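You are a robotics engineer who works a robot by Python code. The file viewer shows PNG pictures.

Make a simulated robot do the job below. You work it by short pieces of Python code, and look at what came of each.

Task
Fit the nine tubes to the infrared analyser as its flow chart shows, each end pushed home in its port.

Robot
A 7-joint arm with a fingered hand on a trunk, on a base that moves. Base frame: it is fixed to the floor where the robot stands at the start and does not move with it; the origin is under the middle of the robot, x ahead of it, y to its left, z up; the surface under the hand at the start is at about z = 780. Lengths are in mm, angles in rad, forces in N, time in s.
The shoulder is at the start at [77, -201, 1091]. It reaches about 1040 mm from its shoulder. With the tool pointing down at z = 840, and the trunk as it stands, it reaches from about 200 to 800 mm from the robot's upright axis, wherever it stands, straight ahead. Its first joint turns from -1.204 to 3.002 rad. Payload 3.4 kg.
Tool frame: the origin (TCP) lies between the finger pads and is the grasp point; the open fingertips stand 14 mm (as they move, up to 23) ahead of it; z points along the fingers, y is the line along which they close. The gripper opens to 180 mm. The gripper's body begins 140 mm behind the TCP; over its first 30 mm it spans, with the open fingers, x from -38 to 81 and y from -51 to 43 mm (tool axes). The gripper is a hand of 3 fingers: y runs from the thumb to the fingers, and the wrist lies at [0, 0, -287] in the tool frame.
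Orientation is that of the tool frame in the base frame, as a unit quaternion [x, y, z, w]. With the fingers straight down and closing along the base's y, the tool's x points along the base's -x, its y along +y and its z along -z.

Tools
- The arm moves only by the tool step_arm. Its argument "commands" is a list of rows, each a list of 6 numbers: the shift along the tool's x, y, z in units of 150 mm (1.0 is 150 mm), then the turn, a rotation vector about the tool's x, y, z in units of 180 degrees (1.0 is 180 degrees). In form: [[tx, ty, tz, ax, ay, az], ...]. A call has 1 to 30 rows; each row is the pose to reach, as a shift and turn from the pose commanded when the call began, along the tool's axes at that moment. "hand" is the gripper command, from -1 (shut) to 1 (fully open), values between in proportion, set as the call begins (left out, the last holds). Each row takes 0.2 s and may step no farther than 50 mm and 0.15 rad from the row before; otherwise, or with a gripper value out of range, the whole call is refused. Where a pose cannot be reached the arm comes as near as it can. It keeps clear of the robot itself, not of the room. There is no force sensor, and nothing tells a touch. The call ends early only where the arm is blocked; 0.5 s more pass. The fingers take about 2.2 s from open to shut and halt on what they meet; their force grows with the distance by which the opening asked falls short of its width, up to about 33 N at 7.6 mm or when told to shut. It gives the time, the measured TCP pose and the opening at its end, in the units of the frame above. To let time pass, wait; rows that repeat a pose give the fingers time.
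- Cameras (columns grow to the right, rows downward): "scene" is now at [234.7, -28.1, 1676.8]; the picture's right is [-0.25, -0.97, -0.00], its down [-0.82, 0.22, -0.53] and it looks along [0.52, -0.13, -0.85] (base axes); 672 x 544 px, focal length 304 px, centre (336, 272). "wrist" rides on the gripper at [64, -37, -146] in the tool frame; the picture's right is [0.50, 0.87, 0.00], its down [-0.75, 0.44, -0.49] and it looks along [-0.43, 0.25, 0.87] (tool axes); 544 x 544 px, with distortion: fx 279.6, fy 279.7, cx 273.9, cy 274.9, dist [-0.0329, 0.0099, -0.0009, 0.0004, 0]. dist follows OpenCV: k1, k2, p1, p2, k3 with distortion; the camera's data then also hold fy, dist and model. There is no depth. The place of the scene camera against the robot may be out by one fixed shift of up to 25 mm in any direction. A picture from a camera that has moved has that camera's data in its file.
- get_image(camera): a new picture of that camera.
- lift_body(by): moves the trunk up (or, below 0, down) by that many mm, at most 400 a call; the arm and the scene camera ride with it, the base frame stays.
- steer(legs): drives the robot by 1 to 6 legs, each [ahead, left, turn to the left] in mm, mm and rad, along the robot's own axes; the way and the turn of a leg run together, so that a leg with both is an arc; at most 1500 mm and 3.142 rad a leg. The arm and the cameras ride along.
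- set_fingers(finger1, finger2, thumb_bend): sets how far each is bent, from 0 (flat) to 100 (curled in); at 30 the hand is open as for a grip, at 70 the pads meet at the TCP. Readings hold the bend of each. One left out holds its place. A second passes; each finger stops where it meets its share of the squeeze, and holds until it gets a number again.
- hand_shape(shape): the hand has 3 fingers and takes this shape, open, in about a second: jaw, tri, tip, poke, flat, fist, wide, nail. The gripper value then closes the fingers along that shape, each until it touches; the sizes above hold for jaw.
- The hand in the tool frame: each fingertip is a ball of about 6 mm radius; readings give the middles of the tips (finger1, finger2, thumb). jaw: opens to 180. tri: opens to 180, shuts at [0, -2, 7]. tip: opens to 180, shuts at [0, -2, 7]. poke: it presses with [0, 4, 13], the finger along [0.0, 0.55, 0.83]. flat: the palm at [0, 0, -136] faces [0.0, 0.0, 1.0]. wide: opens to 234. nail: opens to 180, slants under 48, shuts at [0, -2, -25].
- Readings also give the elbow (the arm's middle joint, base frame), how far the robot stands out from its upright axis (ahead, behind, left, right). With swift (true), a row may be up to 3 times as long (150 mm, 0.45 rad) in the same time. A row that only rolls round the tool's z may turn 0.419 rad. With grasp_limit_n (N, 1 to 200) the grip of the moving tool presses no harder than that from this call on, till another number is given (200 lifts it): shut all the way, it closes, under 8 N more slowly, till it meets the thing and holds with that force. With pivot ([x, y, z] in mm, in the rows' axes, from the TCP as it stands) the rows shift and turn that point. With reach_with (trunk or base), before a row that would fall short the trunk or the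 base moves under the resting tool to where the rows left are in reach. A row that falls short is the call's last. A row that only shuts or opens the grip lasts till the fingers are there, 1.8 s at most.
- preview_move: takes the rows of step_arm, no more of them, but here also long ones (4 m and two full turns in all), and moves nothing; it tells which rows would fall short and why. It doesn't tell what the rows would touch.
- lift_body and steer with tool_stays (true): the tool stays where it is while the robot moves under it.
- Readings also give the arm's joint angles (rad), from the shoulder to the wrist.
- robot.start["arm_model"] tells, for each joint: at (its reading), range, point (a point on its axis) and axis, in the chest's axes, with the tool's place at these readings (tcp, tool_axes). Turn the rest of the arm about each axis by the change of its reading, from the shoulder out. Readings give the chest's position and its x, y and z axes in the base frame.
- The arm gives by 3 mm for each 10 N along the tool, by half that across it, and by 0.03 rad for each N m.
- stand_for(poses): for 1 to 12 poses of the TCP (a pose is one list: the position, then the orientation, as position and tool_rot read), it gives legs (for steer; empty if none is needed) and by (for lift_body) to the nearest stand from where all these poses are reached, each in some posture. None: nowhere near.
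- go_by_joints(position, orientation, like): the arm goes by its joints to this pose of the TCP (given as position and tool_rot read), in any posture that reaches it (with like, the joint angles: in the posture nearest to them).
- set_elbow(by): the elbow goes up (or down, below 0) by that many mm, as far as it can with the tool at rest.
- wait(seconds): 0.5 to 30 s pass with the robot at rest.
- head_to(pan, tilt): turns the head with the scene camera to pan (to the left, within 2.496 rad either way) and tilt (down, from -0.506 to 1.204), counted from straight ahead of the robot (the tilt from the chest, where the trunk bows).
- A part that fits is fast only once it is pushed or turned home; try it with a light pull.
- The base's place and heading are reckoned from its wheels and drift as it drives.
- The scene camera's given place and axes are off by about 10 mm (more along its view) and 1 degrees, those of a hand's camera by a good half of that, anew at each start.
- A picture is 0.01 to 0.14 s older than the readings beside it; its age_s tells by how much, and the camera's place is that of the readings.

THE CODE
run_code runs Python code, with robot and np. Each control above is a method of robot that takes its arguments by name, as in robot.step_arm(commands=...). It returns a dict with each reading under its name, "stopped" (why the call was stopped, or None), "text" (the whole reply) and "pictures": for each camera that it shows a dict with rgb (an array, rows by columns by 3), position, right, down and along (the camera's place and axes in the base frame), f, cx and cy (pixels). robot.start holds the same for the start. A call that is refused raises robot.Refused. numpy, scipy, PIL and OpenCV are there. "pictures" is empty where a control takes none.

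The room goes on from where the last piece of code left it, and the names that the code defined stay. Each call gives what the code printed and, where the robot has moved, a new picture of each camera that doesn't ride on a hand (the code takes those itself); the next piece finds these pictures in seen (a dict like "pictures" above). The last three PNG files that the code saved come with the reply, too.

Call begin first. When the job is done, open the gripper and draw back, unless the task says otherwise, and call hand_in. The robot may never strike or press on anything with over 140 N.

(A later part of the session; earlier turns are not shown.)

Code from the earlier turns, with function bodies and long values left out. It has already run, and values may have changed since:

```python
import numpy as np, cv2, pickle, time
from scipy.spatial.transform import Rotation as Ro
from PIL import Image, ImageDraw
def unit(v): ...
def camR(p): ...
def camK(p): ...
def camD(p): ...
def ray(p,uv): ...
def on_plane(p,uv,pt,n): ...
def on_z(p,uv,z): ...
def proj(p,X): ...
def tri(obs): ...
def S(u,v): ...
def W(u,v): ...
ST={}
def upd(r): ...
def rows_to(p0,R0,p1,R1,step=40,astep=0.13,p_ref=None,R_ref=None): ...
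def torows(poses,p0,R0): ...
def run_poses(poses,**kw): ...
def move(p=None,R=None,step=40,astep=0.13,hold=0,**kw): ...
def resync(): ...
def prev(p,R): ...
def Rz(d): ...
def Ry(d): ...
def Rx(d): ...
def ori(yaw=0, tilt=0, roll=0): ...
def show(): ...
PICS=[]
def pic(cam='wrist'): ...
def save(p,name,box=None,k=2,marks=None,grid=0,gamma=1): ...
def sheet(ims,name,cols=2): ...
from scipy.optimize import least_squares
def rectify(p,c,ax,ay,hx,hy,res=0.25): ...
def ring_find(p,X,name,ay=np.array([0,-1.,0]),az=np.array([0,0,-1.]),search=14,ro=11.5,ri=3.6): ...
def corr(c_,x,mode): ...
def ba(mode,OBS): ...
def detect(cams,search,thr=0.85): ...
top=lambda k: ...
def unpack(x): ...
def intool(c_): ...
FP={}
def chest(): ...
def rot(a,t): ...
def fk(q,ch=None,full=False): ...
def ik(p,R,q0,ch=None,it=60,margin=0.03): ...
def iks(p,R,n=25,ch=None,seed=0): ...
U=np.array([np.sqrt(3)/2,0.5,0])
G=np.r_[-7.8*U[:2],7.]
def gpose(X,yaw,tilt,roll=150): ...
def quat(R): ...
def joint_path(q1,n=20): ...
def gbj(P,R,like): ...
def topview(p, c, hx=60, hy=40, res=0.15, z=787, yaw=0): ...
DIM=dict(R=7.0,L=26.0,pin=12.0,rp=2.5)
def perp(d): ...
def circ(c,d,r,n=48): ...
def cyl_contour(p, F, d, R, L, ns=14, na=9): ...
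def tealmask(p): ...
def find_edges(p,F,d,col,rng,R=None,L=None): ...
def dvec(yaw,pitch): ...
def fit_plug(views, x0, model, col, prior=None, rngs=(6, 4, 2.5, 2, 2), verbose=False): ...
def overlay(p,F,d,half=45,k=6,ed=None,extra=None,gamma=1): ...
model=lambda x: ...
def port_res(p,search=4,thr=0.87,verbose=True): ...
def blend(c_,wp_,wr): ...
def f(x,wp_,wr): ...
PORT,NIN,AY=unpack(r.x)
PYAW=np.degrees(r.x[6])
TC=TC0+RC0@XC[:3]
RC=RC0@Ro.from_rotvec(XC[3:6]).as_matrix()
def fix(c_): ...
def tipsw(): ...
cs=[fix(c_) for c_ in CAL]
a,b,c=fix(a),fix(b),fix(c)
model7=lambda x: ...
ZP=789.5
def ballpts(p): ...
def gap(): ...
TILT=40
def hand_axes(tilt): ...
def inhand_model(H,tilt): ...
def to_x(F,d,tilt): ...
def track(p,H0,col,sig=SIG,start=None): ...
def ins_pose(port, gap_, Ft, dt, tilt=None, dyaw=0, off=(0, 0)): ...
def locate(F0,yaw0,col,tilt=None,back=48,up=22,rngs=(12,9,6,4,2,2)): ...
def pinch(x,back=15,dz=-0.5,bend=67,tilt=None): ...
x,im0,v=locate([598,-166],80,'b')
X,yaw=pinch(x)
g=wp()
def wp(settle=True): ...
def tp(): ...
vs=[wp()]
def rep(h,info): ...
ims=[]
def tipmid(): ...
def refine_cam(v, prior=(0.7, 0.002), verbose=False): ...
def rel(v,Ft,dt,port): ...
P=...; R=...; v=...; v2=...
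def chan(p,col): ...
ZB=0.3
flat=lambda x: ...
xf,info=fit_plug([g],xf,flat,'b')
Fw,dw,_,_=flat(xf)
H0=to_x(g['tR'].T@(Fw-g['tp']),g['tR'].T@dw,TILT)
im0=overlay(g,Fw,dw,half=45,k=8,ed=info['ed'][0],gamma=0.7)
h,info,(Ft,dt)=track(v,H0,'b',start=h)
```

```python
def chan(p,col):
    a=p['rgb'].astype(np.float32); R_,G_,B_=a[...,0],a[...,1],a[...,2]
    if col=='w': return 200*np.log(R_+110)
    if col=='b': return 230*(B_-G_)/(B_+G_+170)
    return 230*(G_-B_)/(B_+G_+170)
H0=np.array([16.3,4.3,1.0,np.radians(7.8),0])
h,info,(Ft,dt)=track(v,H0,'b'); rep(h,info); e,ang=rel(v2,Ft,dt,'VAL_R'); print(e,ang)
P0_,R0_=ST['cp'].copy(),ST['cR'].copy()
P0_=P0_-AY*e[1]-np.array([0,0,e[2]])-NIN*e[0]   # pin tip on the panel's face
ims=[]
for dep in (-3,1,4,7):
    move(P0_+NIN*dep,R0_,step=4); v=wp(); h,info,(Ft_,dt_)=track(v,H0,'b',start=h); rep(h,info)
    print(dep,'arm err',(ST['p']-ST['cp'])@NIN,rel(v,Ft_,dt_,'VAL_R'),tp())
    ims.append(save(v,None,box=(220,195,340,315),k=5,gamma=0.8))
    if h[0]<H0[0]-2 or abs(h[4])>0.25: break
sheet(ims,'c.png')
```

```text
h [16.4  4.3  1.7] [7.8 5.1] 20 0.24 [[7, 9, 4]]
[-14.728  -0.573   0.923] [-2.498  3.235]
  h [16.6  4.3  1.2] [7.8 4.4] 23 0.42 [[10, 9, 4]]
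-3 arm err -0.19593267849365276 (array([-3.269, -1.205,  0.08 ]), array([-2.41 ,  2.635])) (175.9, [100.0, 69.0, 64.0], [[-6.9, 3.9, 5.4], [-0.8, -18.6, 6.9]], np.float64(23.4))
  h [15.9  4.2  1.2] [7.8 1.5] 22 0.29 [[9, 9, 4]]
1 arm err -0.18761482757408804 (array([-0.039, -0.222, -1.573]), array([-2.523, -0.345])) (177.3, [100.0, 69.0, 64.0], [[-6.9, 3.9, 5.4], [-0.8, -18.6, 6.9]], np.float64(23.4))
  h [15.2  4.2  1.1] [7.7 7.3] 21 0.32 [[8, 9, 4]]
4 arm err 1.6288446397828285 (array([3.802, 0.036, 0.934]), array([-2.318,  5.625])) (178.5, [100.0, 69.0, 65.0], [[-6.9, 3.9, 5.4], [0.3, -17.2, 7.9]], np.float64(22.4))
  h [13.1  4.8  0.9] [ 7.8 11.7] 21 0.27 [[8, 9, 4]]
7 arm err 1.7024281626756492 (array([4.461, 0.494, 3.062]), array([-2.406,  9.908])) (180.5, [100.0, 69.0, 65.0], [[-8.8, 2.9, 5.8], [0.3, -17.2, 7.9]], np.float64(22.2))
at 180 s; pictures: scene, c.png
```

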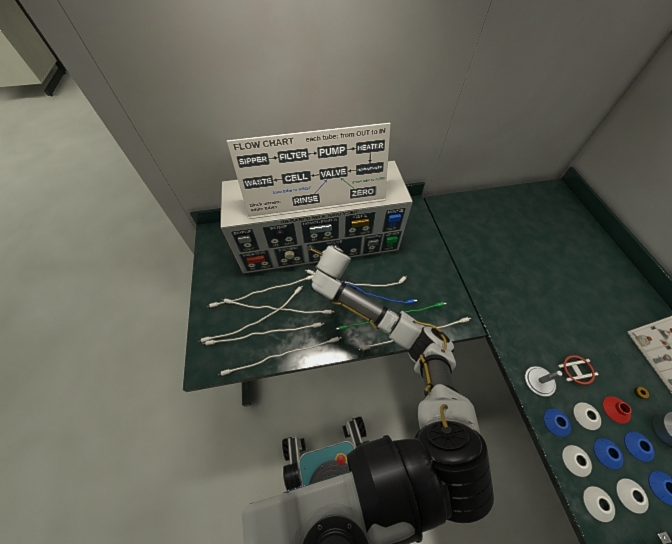

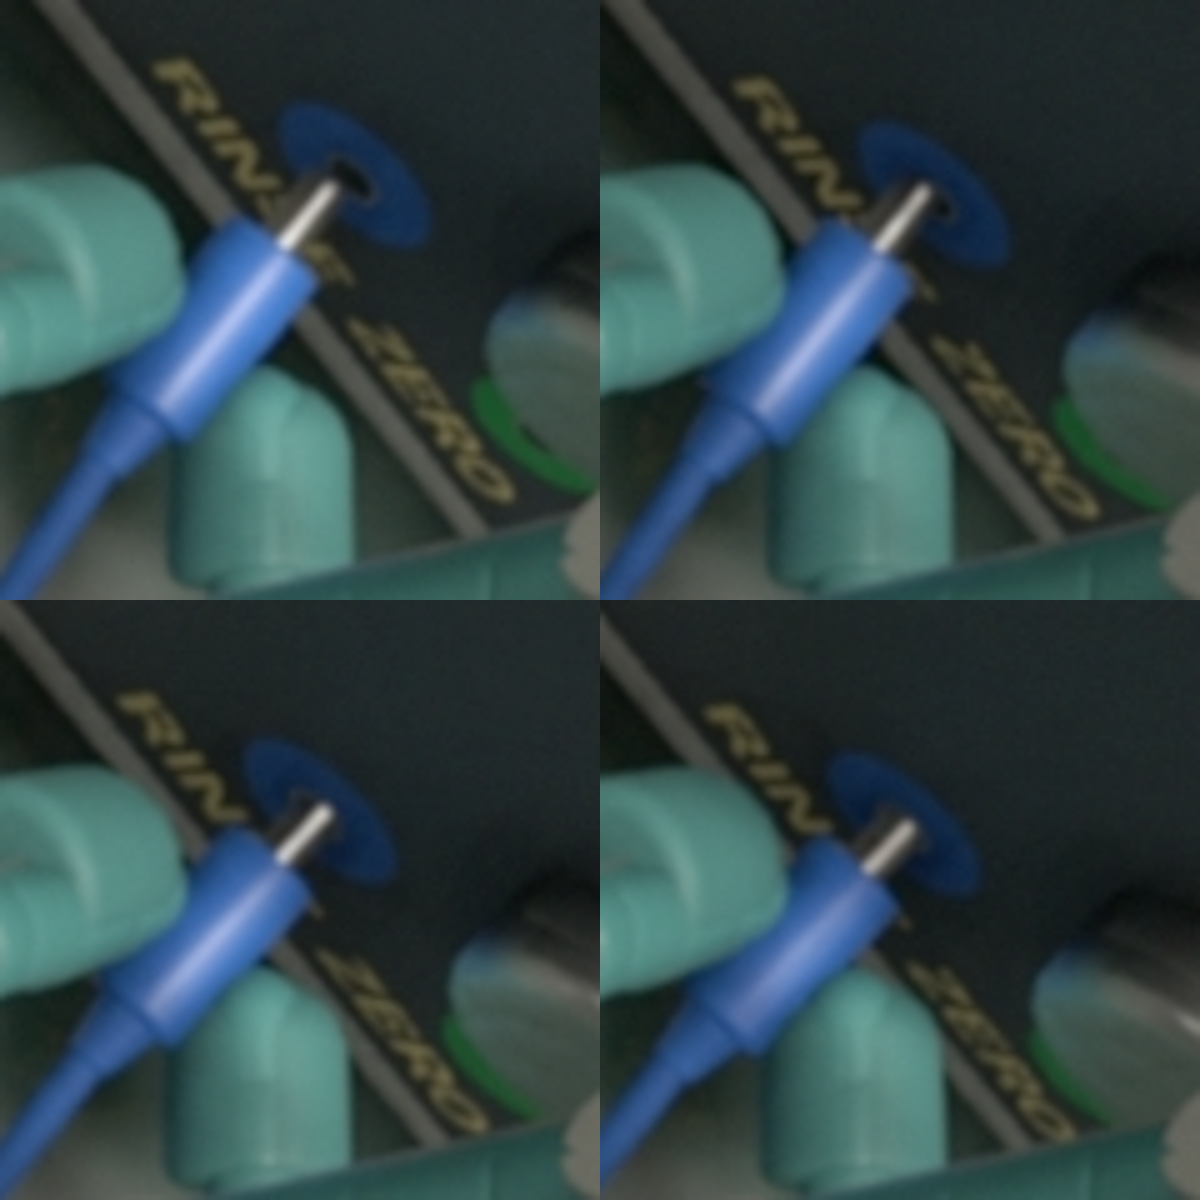

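```python
last=[fix(p_) for p_ in PICS[-4:]]
ims=[]
for q_ in last:
    q2,n=refine_cam(q_,verbose=True)
    # plug with its axis through the hole's centre: depth, yaw, pitch
    def m(x): 
        d=dvec(np.radians(PYAW)+x[1],x[2]); return PORT['VAL_R']+AY*x[3]+np.array([0,0,x[4]])-d*x[0],d,DIM['R'],DIM['L']
    x_,info=fit_plug([q2],[10,0,0,0,0],m,'b',prior=lambda x:np.r_[0,x[1]/0.1,x[2]/0.1,x[3]/1,x[4]/0.3]); print(n,x_[0],np.degrees(x_[1:3]),x_[3:],info['n'],info['med'], 'G rel',[(q2['tp']+q2['tR']@G-PORT['VAL_R'])@a_ for a_ in (NIN,AY,np.array([0,0,1]))])
    ims.append(overlay(q2,*m(x_)[:2],half=32,k=9,gamma=0.65,extra=np.r_[circ(PORT['VAL_R'],NIN,13),circ(PORT['VAL_R'],NIN,4,16)]))
sheet(ims,'c.png')
```

```text
VAL_I ds,dz -0.5 -0.25 px [-0.742 -0.661] 0.91
1 -6.9341786036600555 [-0.727  0.243] [-0.07  -0.002] 5 0.20346990916659113 G rel [np.float64(-32.16852405564275), np.float64(4.764688563896056), np.float64(-2.302167294066521)]
   VAL_I ds,dz 0.25 -0.75 px [-0.279  0.653] 0.9
1 12.136169274395279 [1.666 0.933] [-0.518 -0.014] 22 0.29104929967740123 G rel [np.float64(-28.01939475113955), np.float64(5.01969859498592), np.float64(-2.4898231463957927)]
   FILT_O ds,dz 1.75 1.75 px [3.538 1.769] 0.87
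   VAL_I ds,dz 0.0 2.5 px [ 1.846 -0.881] 0.94
2 9.476418795488737 [1.827 2.26 ] [0.021 0.001] 21 0.2919717754722304 G rel [np.float64(-25.24633921235061), np.float64(4.7522980575996385), np.float64(-1.8101353837988654)]
   FILT_O ds,dz 2.5 3.25 px [5.145 1.496] 0.9
   VAL_I ds,dz 0.5 3.5 px [ 3.096 -0.425] 0.94
2 8.548645746048406 [0.792 6.443] [0.971 0.01 ] 20 0.27390750382215334 G rel [np.float64(-22.50468859334961), np.float64(5.289419755089308), np.float64(-1.7107746022642232)]
at 180 s; pictures: c.png
```

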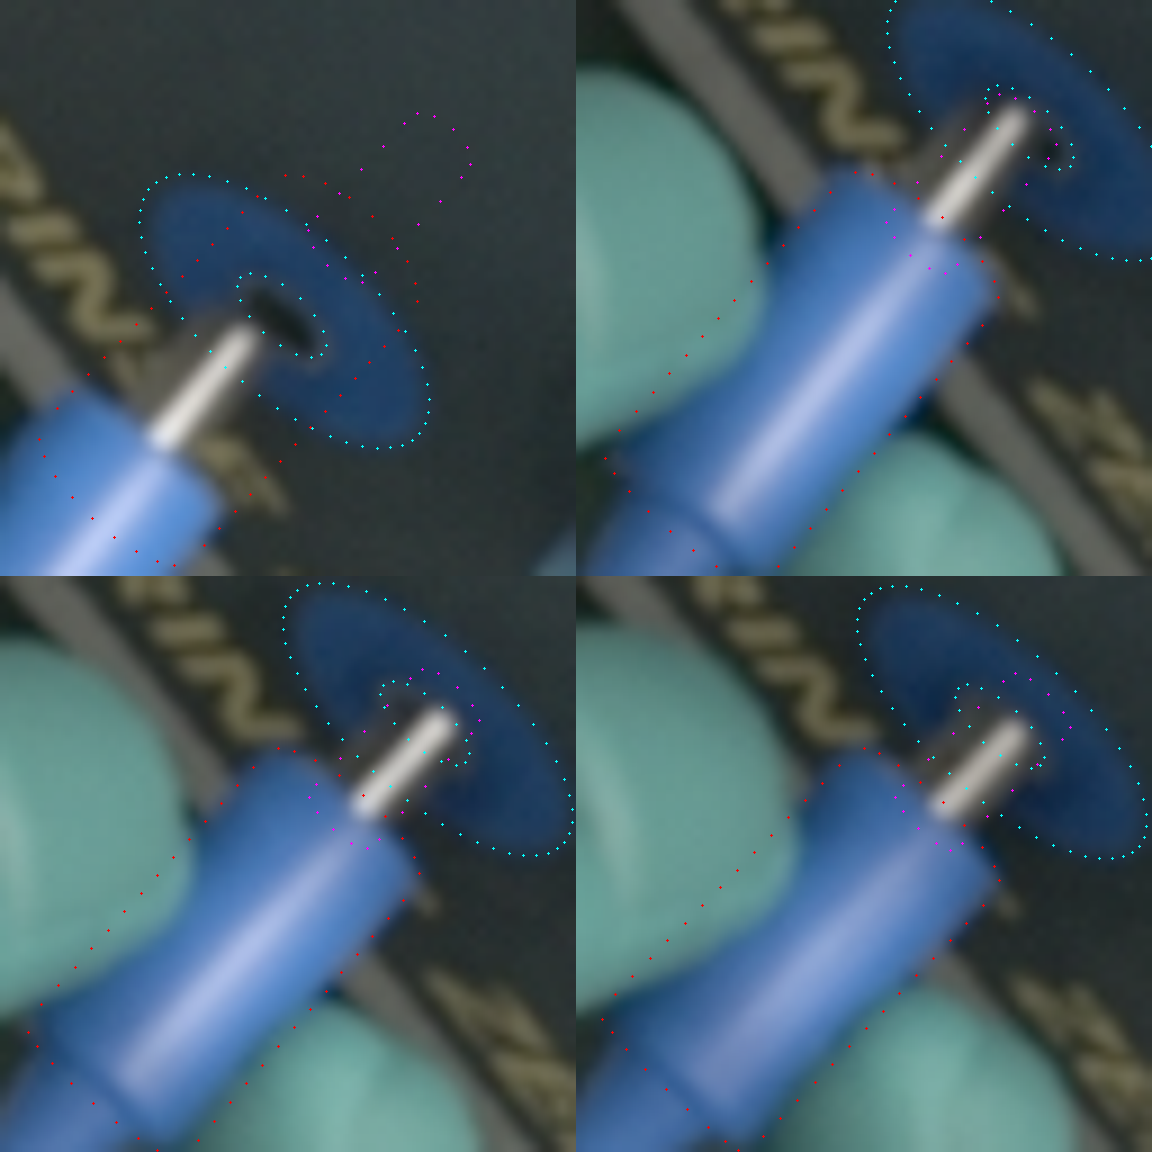

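```python
ZU=np.array([0,0,1.])
def port_model(port):
    def m(x): 
        d=dvec(np.radians(PYAW)+x[1],x[2]); return PORT[port]+AY*x[3]+ZU*x[4]-d*x[0],d,DIM['R'],DIM['L']
    return m
def seat(q_,port,col,x0,k=9,half=32,rngs=(5,3,2,2)):
    q2,n=refine_cam(q_,prior=(1.5,0.003)); m=port_model(port)
    x_,info=fit_plug([q2],[x0,0,0,0,0],m,col,prior=lambda x:np.r_[(x[0]-x0)/10,x[1]/0.1,x[2]/0.1,x[3]/0.7,x[4]/0.3],rngs=rngs)
    Gw=q2['tp']+q2['tR']@G-PORT[port]; Gc=ST['cp']+ST['cR']@G-PORT[port]
    print('seat gap %.1f'%x_[0],'yaw,pitch',np.degrees(x_[1:3]).round(1),'off',x_[3:].round(1),'n',n,info['n'],round(info['med'],2),'G',np.array([Gw@NIN,Gw@AY,Gw[2]]).round(1),'Gcmd',np.array([Gc@NIN,Gc@AY,Gc[2]]).round(1))
    return x_,overlay(q2,*m(x_)[:2],half=half,k=k,gamma=0.65,extra=np.r_[circ(PORT[port],NIN,13),circ(PORT[port],NIN,4,16)])
ims=[];gp=8.5
for off in ([0,0,1.5],[0,0,1.5],[0,0,1.0]):
    move(ST['cp']+off); v=wp(); x_,im=seat(v,'VAL_R','b',gp); gp=x_[0]; ims.append(im); print(tp())
sheet(ims,'c.png',3)
```

```text
seat gap 9.3 yaw,pitch [ 4.3 10.6] off [1. 0.] n 2 19 0.26 G [-21.5   6.2  -0.8] Gcmd [-22.1   5.2  -0.3]
(181.9, [100.0, 67.0, 64.0], [[-11.4, 5.1, 7.2], [-0.3, -13.5, 4.6]], np.float64(21.8))
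seat gap 11.7 yaw,pitch [10.4  1. ] off [-0.1 -0. ] n 2 11 0.44 G [-21.5   5.8   0. ] Gcmd [-22.1   5.2   1.2]
(183.8, [100.0, 67.0, 66.0], [[-11.4, 5.1, 7.2], [-0.2, -12.9, 7.0]], np.float64(21.2))
seat gap 11.0 yaw,pitch [0.7 0.2] off [2. 0.] n 2 9 0.19 G [-21.1   5.4   1.2] Gcmd [-22.1   5.2   2.2]
(185.2, [100.0, 67.0, 66.0], [[-11.4, 5.1, 7.2], [-0.2, -12.9, 7.0]], np.float64(21.2))
at 185 s; pictures: scene, c.png
```

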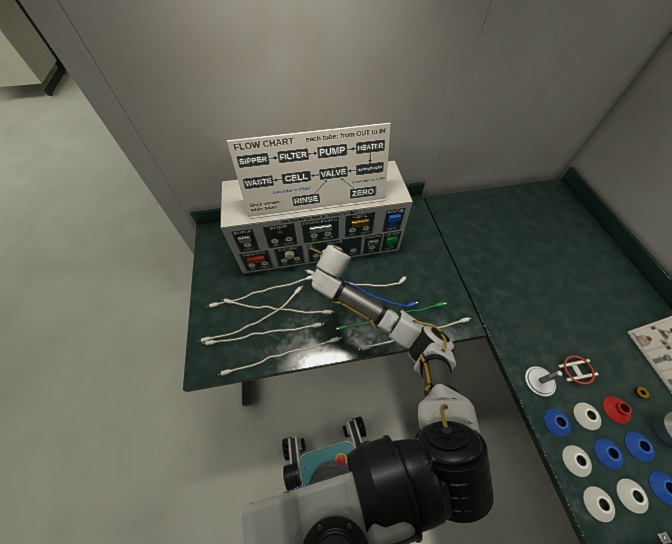

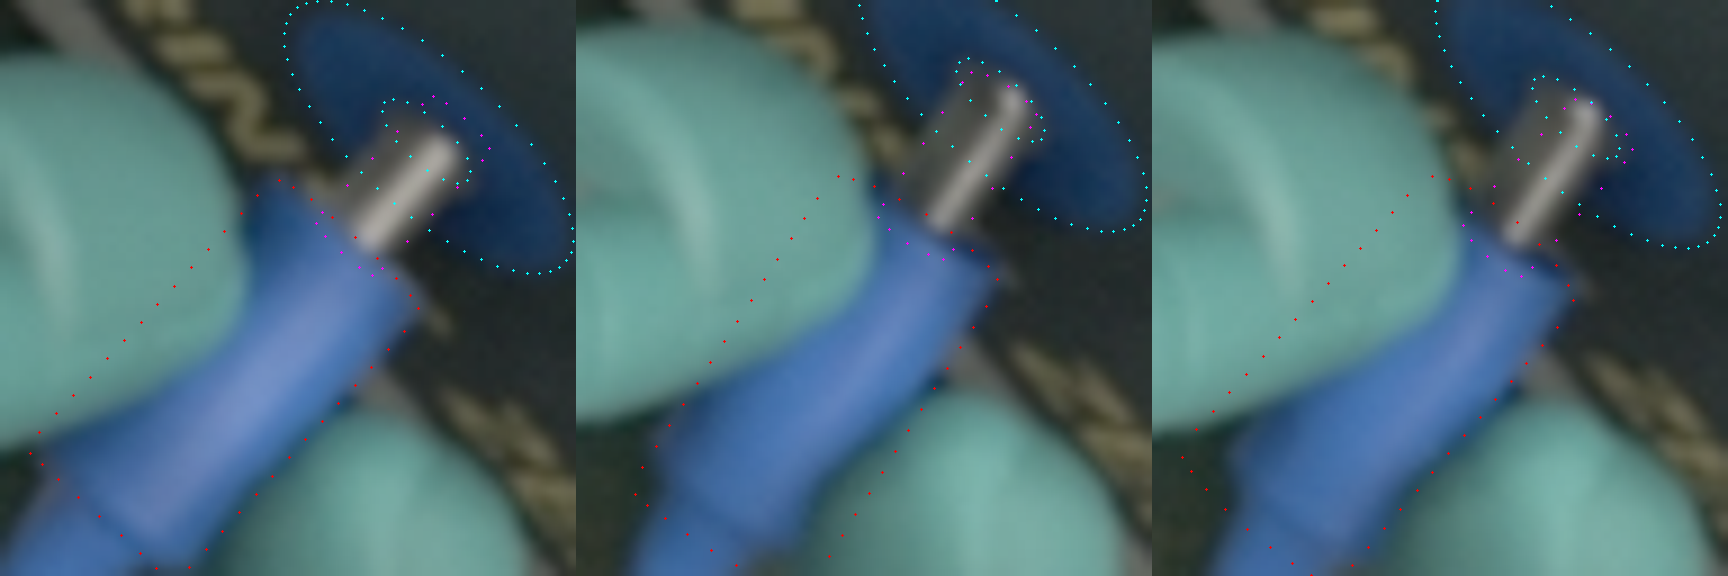

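```python
upd(robot.set_fingers(finger2=62,thumb_bend=62)); v1=wp(); print(tp())
move(ST['cp']-NIN*25+ZU*15,step=10); v2=wp()
sheet([save(q_,None,box=(180,150,400,370),k=4,gamma=0.8) for q_ in (v1,v2)],'c.png')
```

```text
(186.5, [100.0, 62.0, 62.0], [[-21.0, 12.0, 7.3], [0.3, -24.3, 6.8]], np.float64(42.1))
at 188 s; pictures: scene, c.png
```

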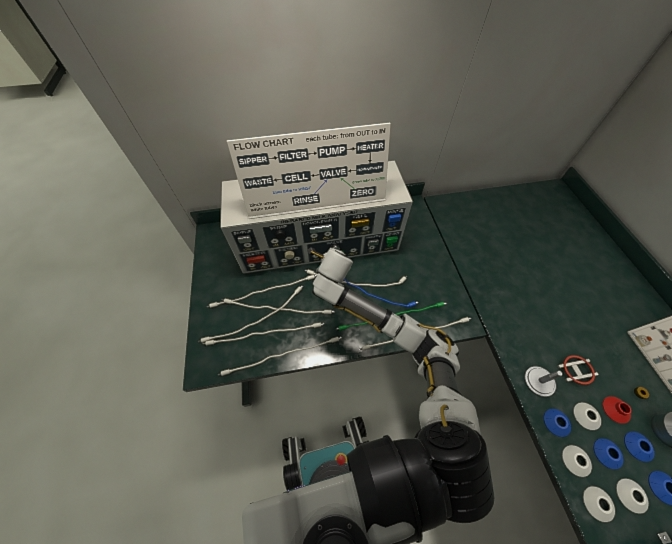

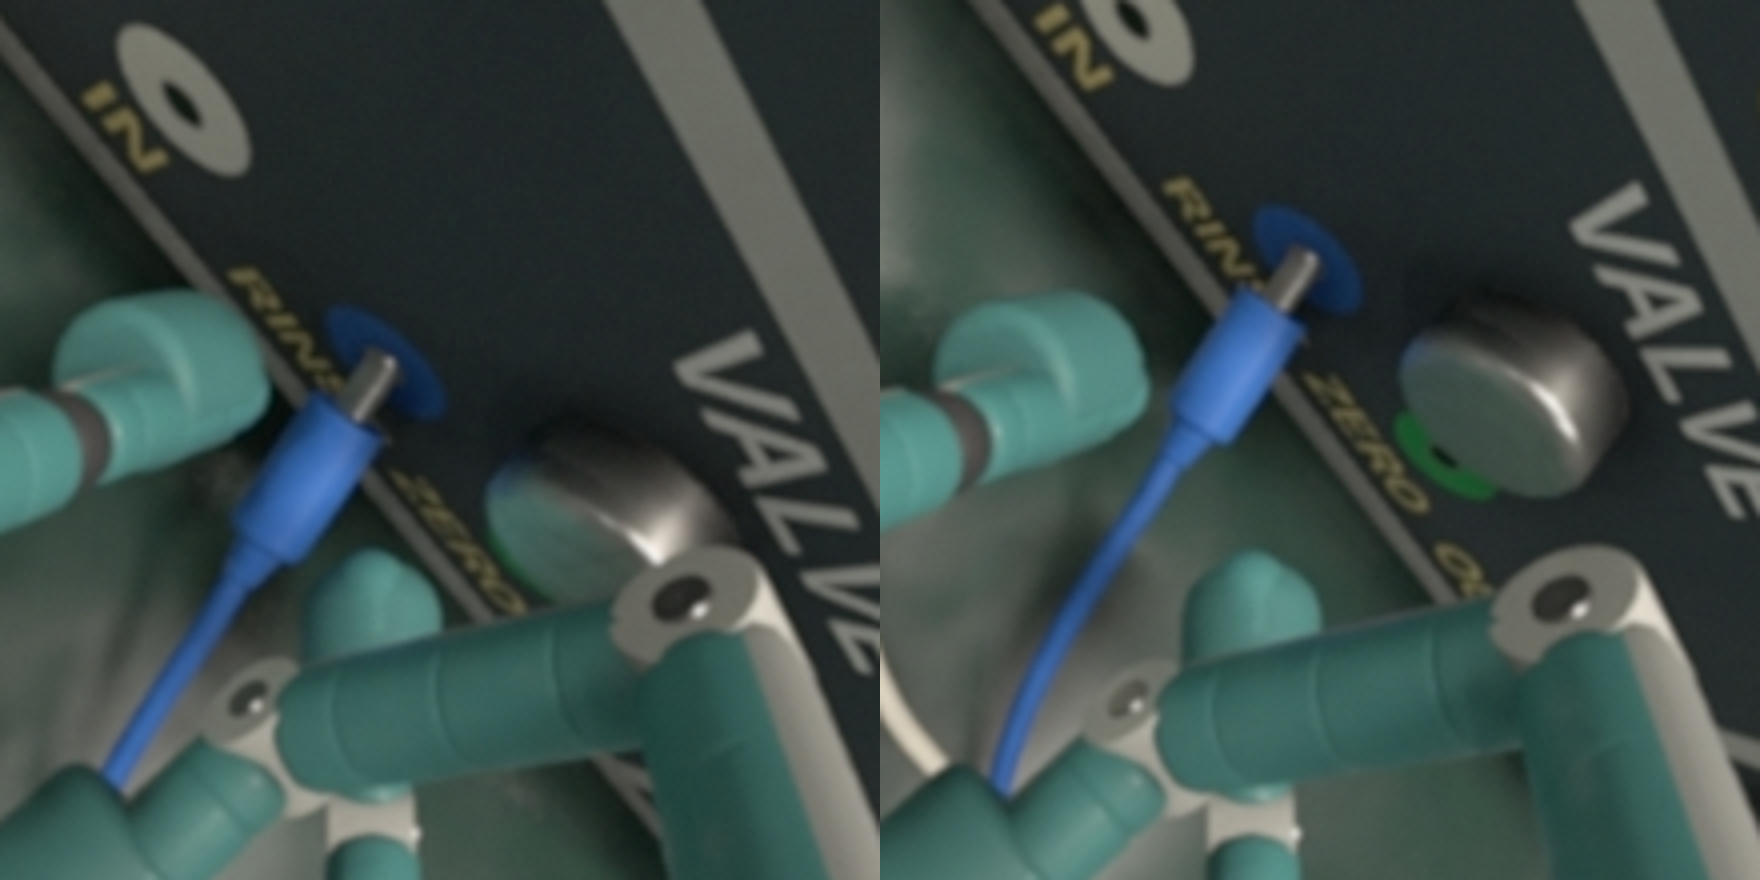

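```python
views=[v1,v2]
Xp=PORT['VAL_R']
for X_,yw,tl in [(Xp-NIN*85+AY*20+ZU*40,PYAW+45,50),(Xp-NIN*75-AY*25+ZU*35,PYAW-15,55)]:
    P,R=gpose(X_,yw,tl); t=prev(P,R); print(t[:100])
    if t.startswith('every'): move(P,R,step=20,astep=0.1); views.append(wp()); show()
views=[refine_cam(q_,verbose=True)[0] for q_ in views]
def m(x):
    d=dvec(np.radians(PYAW)+x[3],x[4]); return Xp+NIN*x[0]+AY*x[1]+ZU*x[2]-d*12,d,DIM['R'],DIM['L']
x_,info=fit_plug(views,[0,0,0,0,0.4],m,'b',rngs=(8,6,4,2,2)); print(x_[:3],np.degrees(x_[3:]),info['n'],info['med'])
sheet([overlay(q_,*m(x_)[:2],half=40,k=7,gamma=0.65,extra=np.r_[circ(Xp,NIN,13),circ(Xp,NIN,4,16)]) for q_ in views],'c.png')
```

```text
every row is in reach
fingertips at the last pose, as now bent (base frame): [[620.0, -245.0, 891.0]
p [ 681.7 -192.5  879.1] z [ 0.582  0.501 -0.641] w 70.9 bend [100.0, 62.0, 62.0] tips [[-37.9, -22.2, -70.3], [-21.0, 12.0, 7.3], [0.3, -24.3, 6.8]] q [0.649, 0.958, -0.831, 1.916, 1.028, -0.754, 1.098] elbow [187.6, -503.3, 1059.6] t 191.7
every row is in reach
fingertips at the last pose, as now bent (base frame): [[616.0, -120.0, 879.0]
p [ 693.5 -146.6  875.1] z [ 0.771 -0.267 -0.578] w 70.9 bend [100.0, 62.0, 62.0] tips [[-37.9, -22.2, -70.3], [-21.0, 12.0, 7.3], [0.3, -24.3, 6.8]] q [0.487, 0.288, -0.813, 1.789, -0.342, -1.477, 2.173] elbow [216.7, -288.5, 914.5] t 195.0
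   FILT_O ds,dz 0.75 -0.25 px [1.337 2.109] 0.9
   VAL_I ds,dz 0.75 0.25 px [1.036 1.038] 0.92
   HOM_O ds,dz 0.25 -0.25 px [-0.692  0.677] 0.92
   FILT_O ds,dz 0.5 0.25 px [0.811 0.723] 0.91
   VAL_I ds,dz 0.25 0.5 px [0.589 0.15 ] 0.92
   PUMP_O ds,dz 0.25 -1.25 px [-2.243  1.736] 0.9
   HOM_I ds,dz 0.5 -0.75 px [-1.375  1.179] 0.91
   HOM_O ds,dz 0.5 -0.75 px [-1.407  0.957] 0.91
   CELL_I ds,dz 1.0 -0.5 px [-0.979  1.472] 0.9
   FILT_I ds,dz -0.25 -1.5 px [-1.151  0.592] 0.92
   FILT_O ds,dz 0.25 -1.5 px [-1.174  0.893] 0.91
   VAL_I ds,dz 0.5 -1.25 px [-1.     0.802] 0.92
   VAL_O ds,dz 1.0 -1.0 px [-0.83  0.86] 0.9
   WASTE_I ds,dz 1.25 -1.25 px [-1.037  0.782] 0.9
   HOM_I ds,dz -0.25 0.0 px [-0.185 -0.485] 0.92
   HOM_O ds,dz -0.5 -0.25 px [-0.739 -0.521] 0.92
   CELL_I ds,dz -0.5 -0.25 px [-0.536 -0.347] 0.92
   CELL_O ds,dz -0.75 -0.25 px [-0.517 -0.436] 0.94
   RINSE_O ds,dz -1.0 -0.25 px [-0.435 -0.404] 0.92
   FILT_O ds,dz -0.25 -0.25 px [-0.49  -0.139] 0.92
   VAL_I ds,dz -0.25 0.0 px [-0.217 -0.237] 0.92
   VAL_Z ds,dz -0.5 -0.25 px [-0.482 -0.27 ] 0.91
   VAL_O ds,dz -0.5 0.0 px [-0.226 -0.249] 0.92
[ 2.495 -0.258 -0.079] [17.883 17.316] 153 0.514632435737057
at 195 s; pictures: scene, c.png
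```

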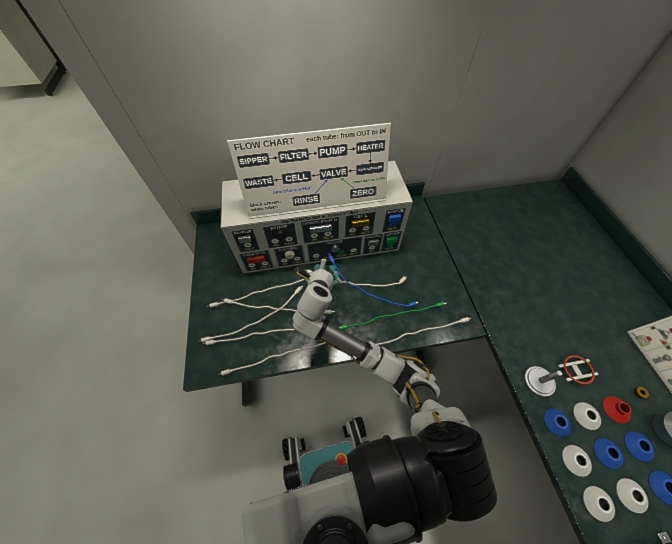

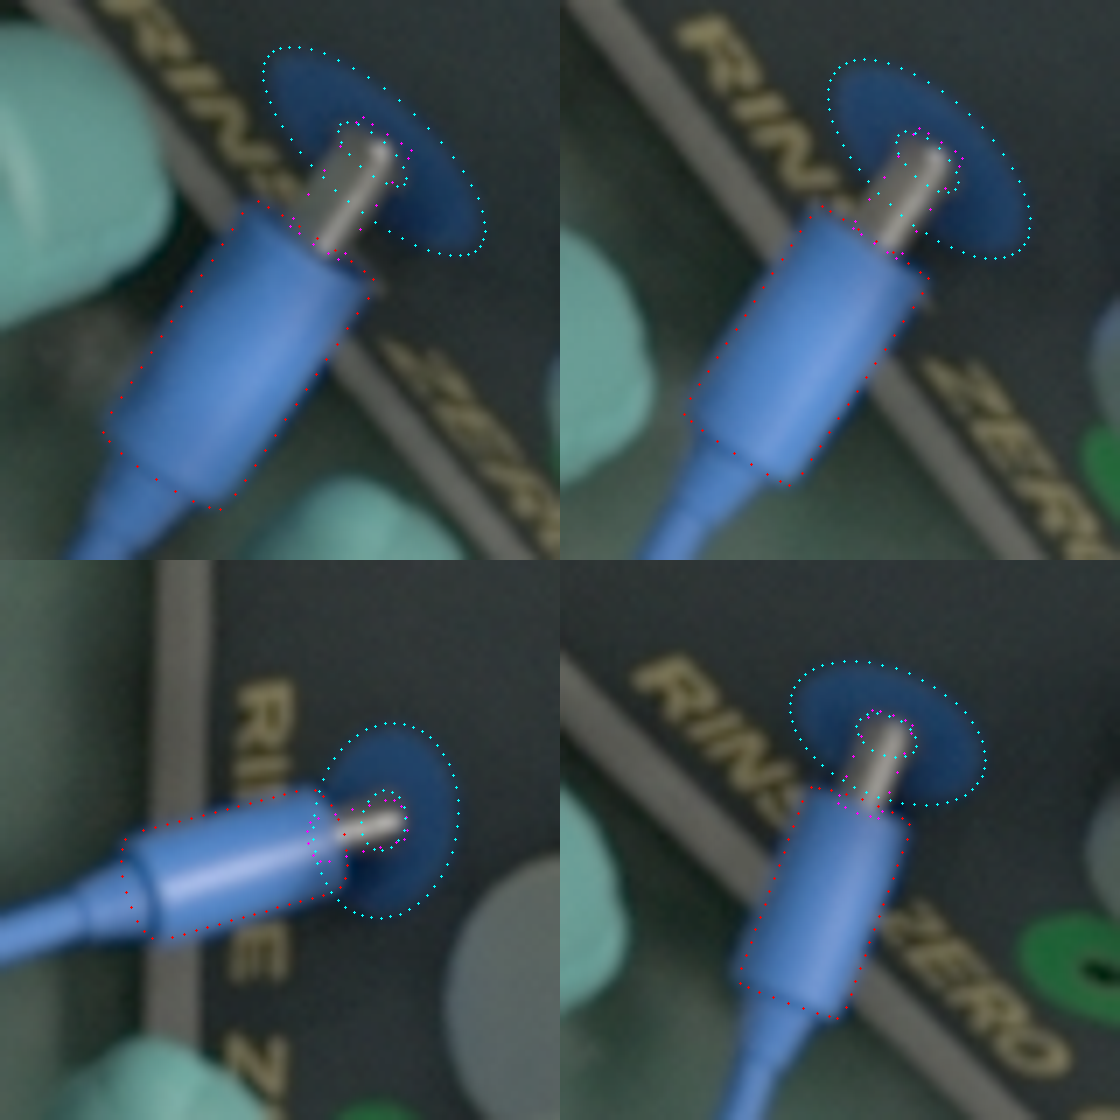

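```python
upd(robot.set_fingers(finger2=56,thumb_bend=56)); upd(robot.set_fingers(finger1=58)); upd(robot.wait(seconds=1)); upd(robot.set_fingers(finger2=61,thumb_bend=61)); print(ST['r']['fingertips'])
Fp,dp=m(x_)[:2]
G13=np.r_[-6.5*U[:2],7.]
def gp2(X,yaw,tilt,g=G13):
    R=ori(yaw,tilt,150); return np.array(X,float)-R@g,R
Xg=Fp-dp*20-ZU*5
yw=PYAW+18; f_=dvec(np.radians(yw),0)
P,R=gp2(Xg,yw,62); print(prev(P,R)[:300])
move(P-f_*25+ZU*30,R,step=15,astep=0.1); show()
move(P-f_*4+ZU*10,R,step=8); move(P,R,step=5); v1=wp(); show()
upd(robot.set_fingers(finger2=67,thumb_bend=67)); v2=wp(); print(tp())
sheet([save(q_,None,box=(190,180,370,360),k=4.5,gamma=0.8) for q_ in (v1,v2)],'c.png')
```

```text
[[31.5, 18.1, 6.7], [-23.2, 13.5, 7.5], [1.1, -26.8, 7.4]]
every row is in reach
fingertips at the last pose, as now bent (base frame): [[760.0, -180.0, 852.0], [744.0, -208.0, 808.0], [732.0, -163.0, 809.0]]
p [ 713.7 -191.   855.8] z [ 0.858  0.208 -0.469] w 39.2 bend [57.0, 61.0, 61.0] tips [[31.5, 18.1, 6.7], [-23.2, 13.5, 7.5], [1.1, -26.8, 7.4]] q [0.398, 0.73, -0.791, 1.847, 0.002, -0.703, 1.936] elbow [157.4, -440.0, 969.4] t 201.1
p [ 736.2 -183.9  825.5] z [ 0.86   0.21  -0.465] w 42.4 bend [56.0, 61.0, 61.0] tips [[33.0, 21.1, 8.1], [-23.2, 13.5, 7.5], [1.1, -26.8, 7.4]] q [0.419, 0.654, -0.794, 1.71, -0.017, -0.628, 1.906] elbow [171.5, -418.3, 955.5] t 204.3
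(206.4, [61.0, 67.0, 67.0], [[-12.6, 5.6, 7.6], [0.5, -10.8, 7.2]], np.float64(21.0))
at 206 s; pictures: scene, c.png
```

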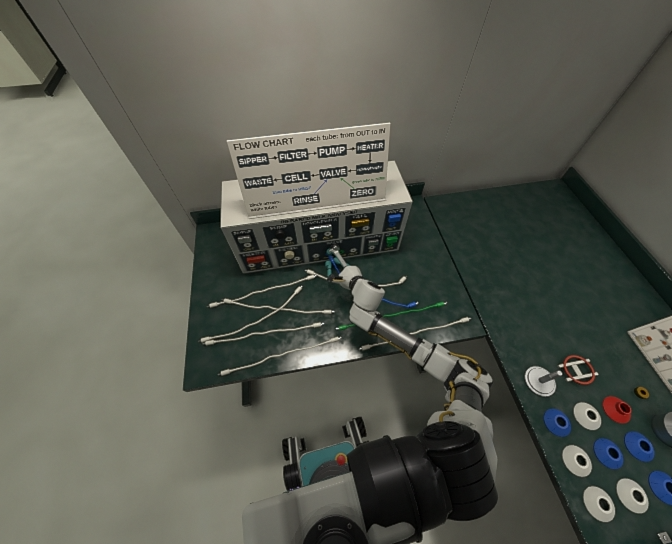

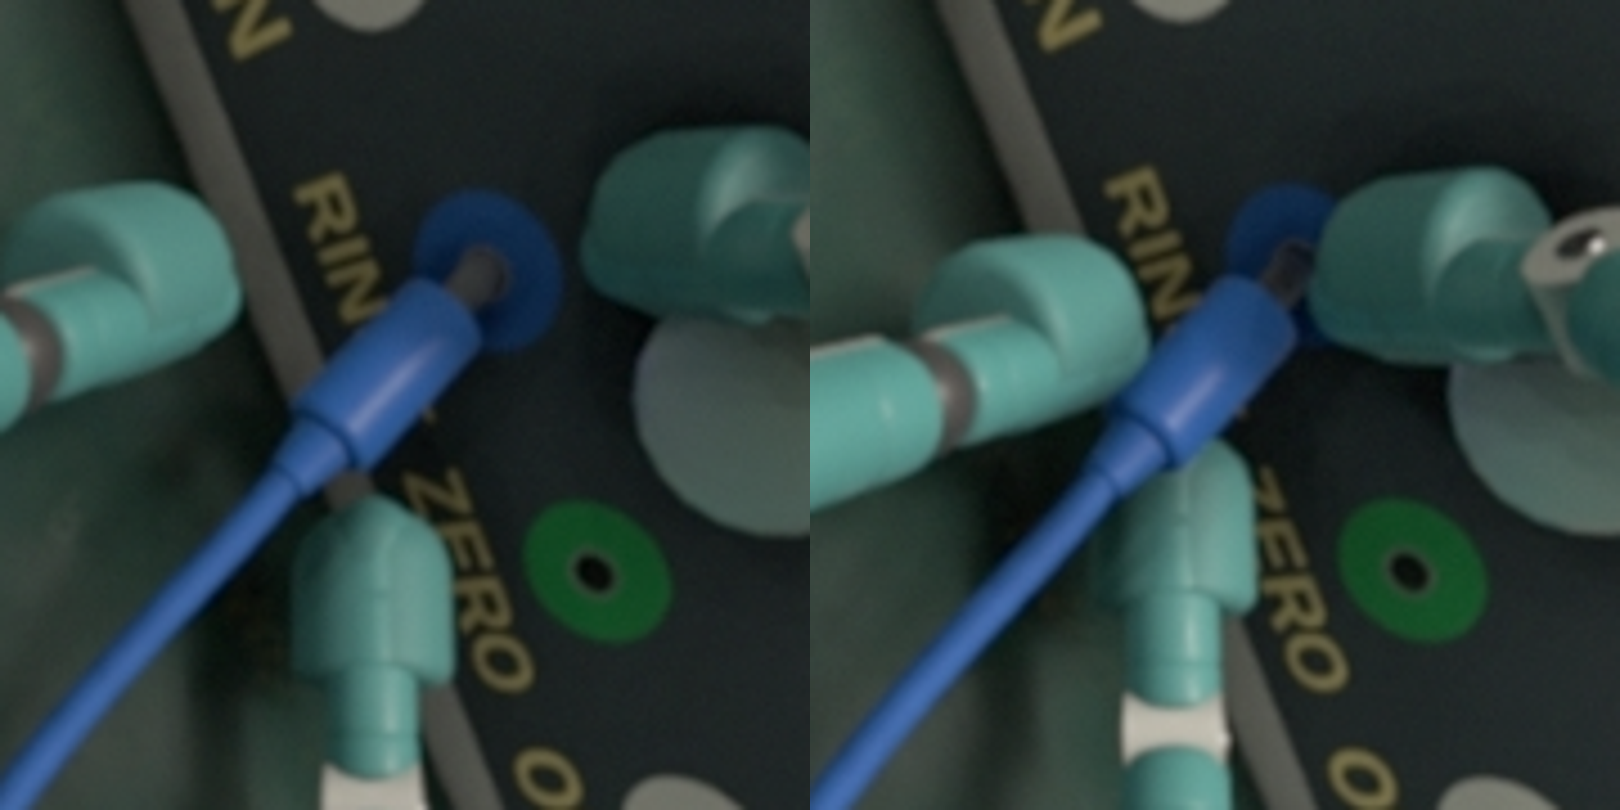

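```python
upd(robot.set_fingers(finger1=64)); upd(robot.wait(seconds=0.5)); print(ST['r']['bend'],ST['r']['fingertips'])
t=np.array(ST['r']['fingertips']); Gc=(t[1]+t[2])/2
Xt=Xp-NIN*(32-2.5)-ZU*7.3
P,R=gp2(Xt,PYAW,65,Gc); move(P,R,step=3,astep=0.06); v1=wp(); print(ST['r']['bend'],ST['r']['fingertips']); seat(v1,'VAL_R','b',9.5)
upd(robot.set_fingers(finger1=67)); v2=wp(); print(ST['r']['bend'],ST['r']['fingertips']); x_,im=seat(v2,'VAL_R','b',9.5); show()
print([[round(float((t-Xp)@a_),1) for a_ in(NIN,AY,ZU)] for t in tipsw()])
sheet([save(q_,None,box=(190,180,370,360),k=4.5,gamma=0.8) for q_ in (v1,v2)],'c.png')
```

```text
[64.0, 69.0, 68.0] [[17.0, 10.3, 6.9], [-7.8, 4.4, 6.4], [0.0, -16.4, 10.5]]
[64.0, 69.0, 68.0] [[17.0, 10.3, 6.9], [-6.4, 3.8, 5.7], [0.0, -16.4, 10.5]]
seat gap 15.7 yaw,pitch [-8.4  0.7] off [-0.  0.] n 5 20 0.25 G [-31.    2.5  -8.7] Gcmd [-31.4   3.2  -8. ]
[67.0, 67.0, 67.0] [[11.5, 7.4, 8.3], [-13.1, 7.6, 7.7], [-0.2, -12.8, 6.7]]
seat gap 9.5 yaw,pitch [0. 0.] off [0. 0.] n 5 0 9 G [-31.    2.5  -8.6] Gcmd [-31.4   3.2  -8. ]
p [ 734.  -176.8  831.7] z [ 0.902 -0.068 -0.425] w 7.7 bend [67.0, 67.0, 67.0] tips [[11.5, 7.4, 8.3], [-13.1, 7.6, 7.7], [-0.2, -12.8, 6.7]] q [0.335, 0.394, -0.686, 1.669, -0.422, -0.892, 2.098] elbow [161.0, -331.8, 902.1] t 212.4
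[[-20.3, 2.2, 10.2], [-29.8, 14.7, -8.7], [-30.3, -9.4, -7.5]]
at 212 s; pictures: scene, c.png
```

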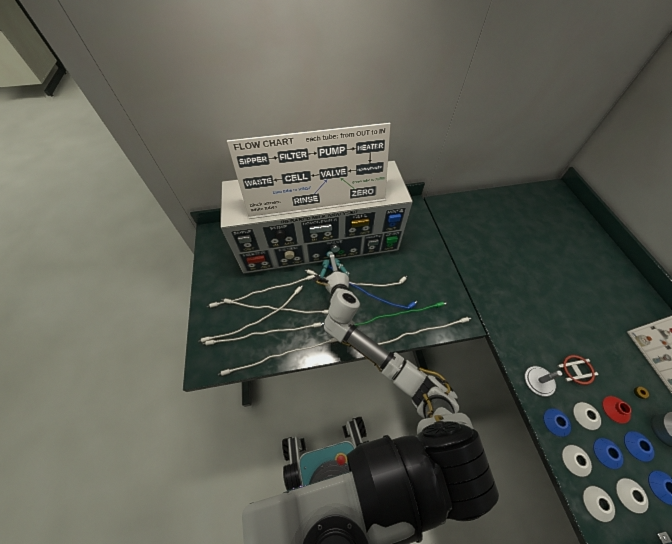

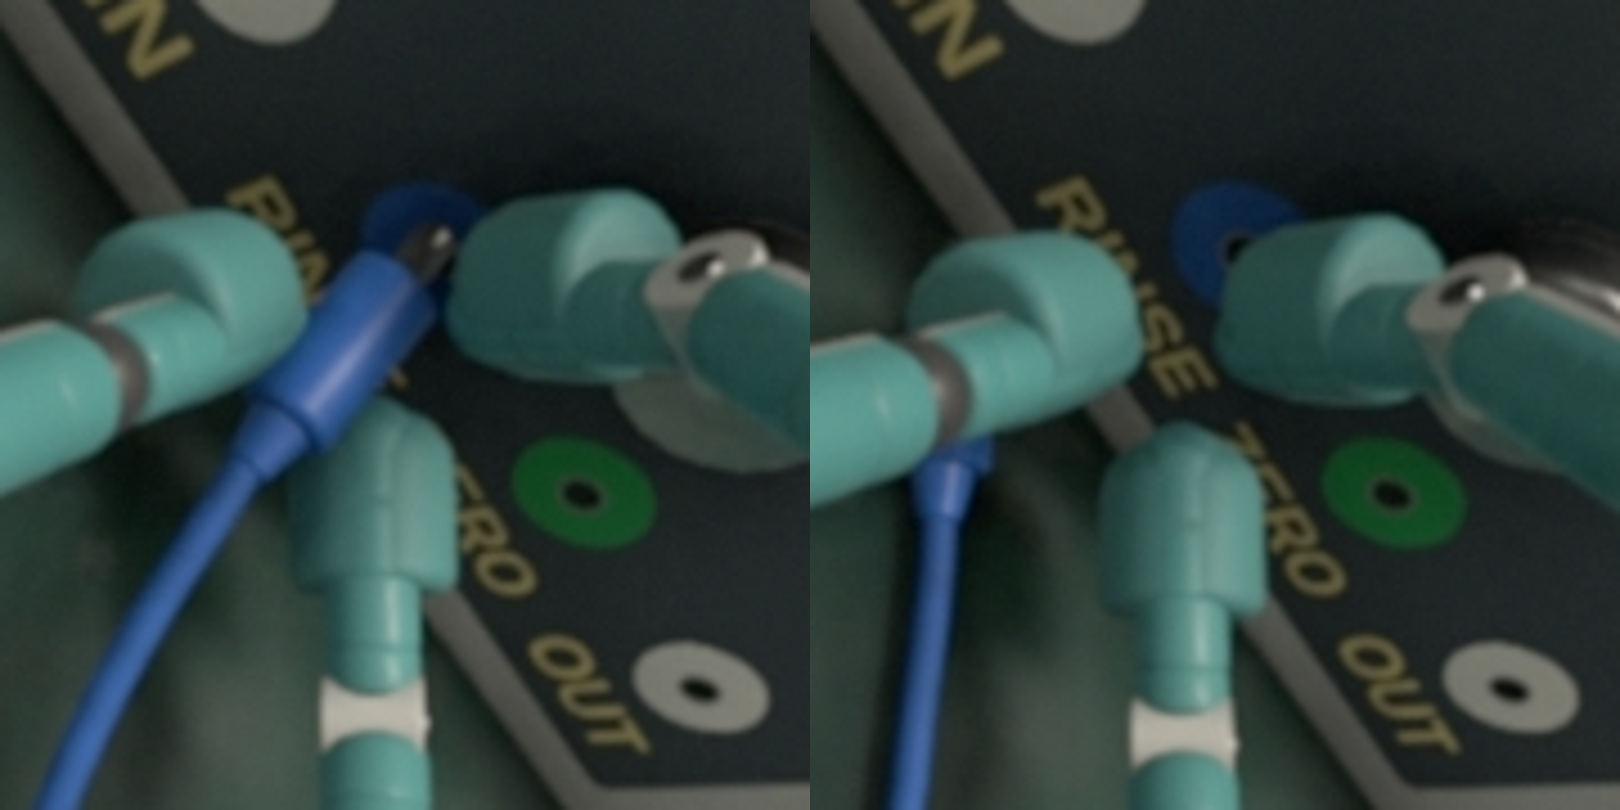

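```python
move(ST['cp']-NIN*40+ZU*25,step=15)
upd(robot.set_fingers(finger1=55,finger2=55,thumb_bend=55))
move(*gpose([640,-200,930],10,45),step=30,astep=0.1); v=wp(); show()
def tmap(p,c=(600,-200),hx=330,hy=200,res=0.5,name='t.png',z=787,g=50,marks=()):
    im=Image.fromarray(rectify(p,[c[0],c[1],z],[0,-1,0],[-1,0,0],hx,hy,res)); D=ImageDraw.Draw(im)
    T=lambda x,y:((c[1]+hx-y)/res,(c[0]+hy-x)/res)
    for x in range(int(np.ceil((c[0]-hy)/g))*g,int(c[0]+hy)+1,g):
        D.text((2,T(x,0)[1]-5),str(x),fill=(255,255,0))
        for y in range(int(np.ceil((c[1]-hx)/g))*g,int(c[1]+hx)+1,g):
            u,v_=T(x,y); D.line([u-3,v_,u+3,v_],fill=(255,255,0)); D.line([u,v_-3,u,v_+3],fill=(255,255,0))
    for y in range(int(np.ceil((c[1]-hx)/g))*g,int(c[1]+hx)+1,g): D.text((T(0,y)[0]-10,2),str(y),fill=(255,255,0))
    for m_ in marks:
        u,v_=T(m_[0],m_[1]); D.ellipse([u-3,v_-3,u+3,v_+3],outline=(255,0,0))
    if name: im.save(name)
    return im
tmap(v,(640,-200),300,170)
```

```text
p [ 639.4 -199.9  939.6] z [ 0.696  0.125 -0.707] w 54.0 bend [55.0, 55.0, 55.0] tips [[33.8, 20.6, 7.4], [-35.1, 20.3, 6.6], [-0.4, -39.9, 7.0]] q [0.492, 0.716, -0.611, 2.208, 0.417, -1.41, 1.745] elbow [186.0, -440.8, 981.3] t 217.0
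at 217 s; pictures: scene, t.png
```

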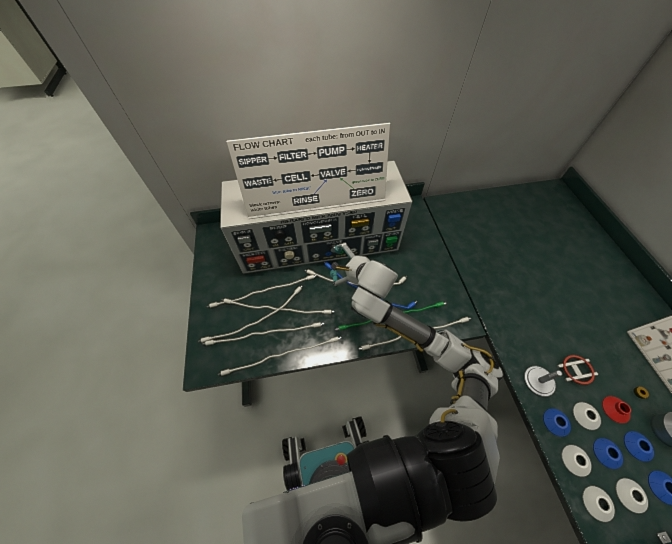

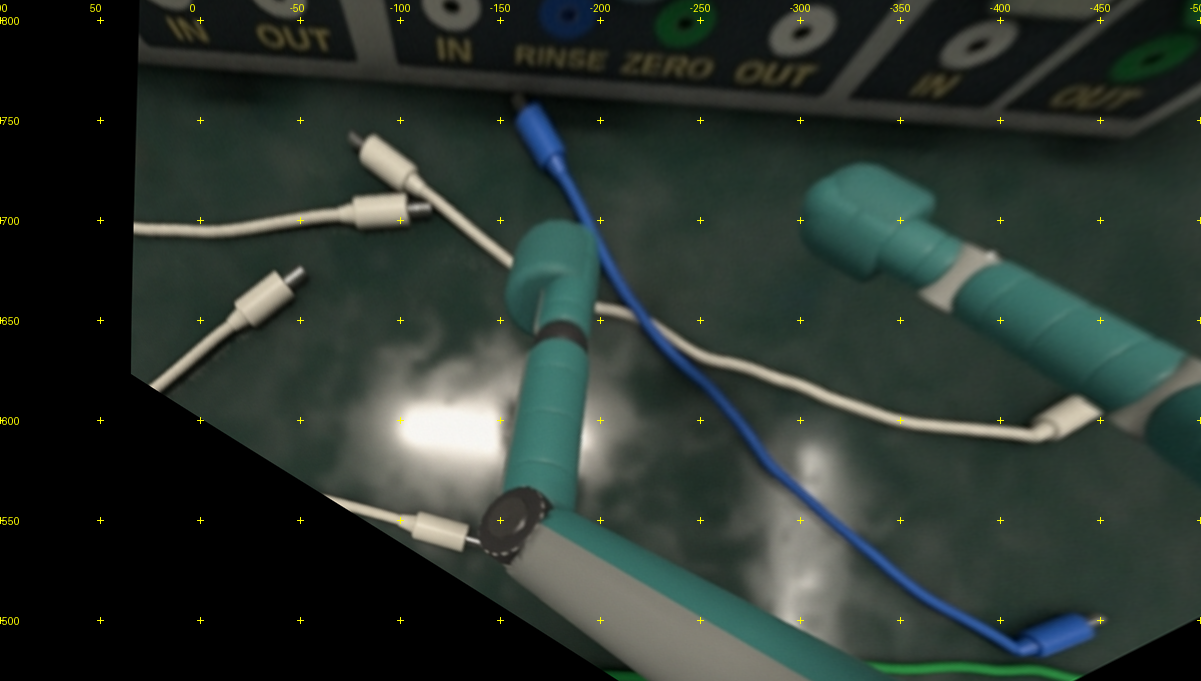

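```python
CFG={'T':dict(U=np.array([0,-1.,0]),roll=-90,pin=('finger1','finger2'),idx=(0,1),top='thumb_bend',ti=2),
     'F':dict(U=np.array([np.sqrt(3)/2,.5,0]),roll=150,pin=('finger2','thumb_bend'),idx=(1,2),top='finger1',ti=0)}
def setcfg(n):
    global C,U,G
    C=CFG[n]; U=C['U']; G=np.r_[-7.0*U[:2],7.]
def gpose(X,yaw,tilt,g=None):
    R=ori(yaw,tilt,C['roll']); return np.array(X,float)-R@(G if g is None else g),R
def hand_axes(tilt): return ori(0,tilt,C['roll']).T
def fing(b=None,top=None):
    kw={}
    if b is not None: kw.update({k:b for k in C['pin']})
    if top is not None: kw[C['top']]=top
    return upd(robot.set_fingers(**kw))
def gap():
    t=np.array(ST['r']['fingertips']); return float(np.linalg.norm(t[C['idx'][0]]-t[C['idx'][1]]))
def tp(): return (ST['r']['t'],ST['r']['bend'],ST['r']['fingertips'],round(gap(),1))
setcfg('T'); DIM.update(R=6.7,L=25.5); ZP=788.6
move(ST['cp']+[-60,0,110])
P,R=gpose([520,-200,1050],60,35)
q=ik(P,R,[1.3,0.97,-1.2,1.7,-1.2,1.3,-1.2]); print(q); print(joint_path(q,8).round()); print(prev(P,R)[:300])
```

```text
[ 1.361  1.276 -1.186  1.886 -1.319  1.187 -0.484]
[[ 578. -197. 1054.  213. -461. 1022.  377. -232. 1256.]
 [ 655. -187. 1180.  222. -479. 1055.  388. -239. 1273.]
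 [ 670. -160. 1308.  226. -496. 1087.  396. -245. 1287.]
 [ 633. -108. 1389.  224. -512. 1119.  403. -253. 1297.]
 [ 579.  -48. 1386.  217. -527. 1148.  410. -265. 1302.]
 [ 541.  -21. 1302.  205. -540. 1176.  419. -282. 1303.]
 [ 529.  -69. 1174.  189. -552. 1200.  429. -306. 1300.]
 [ 521. -199. 1060.  168. -562. 1220.  438. -341. 1295.]]
every row is in reach
fingertips at the last pose, as now bent (base frame): [[545.0, -226.0, 1041.0], [486.0, -192.0, 1042.0], [540.0, -167.0, 1076.0]]
at 218 s; pictures: scene
```

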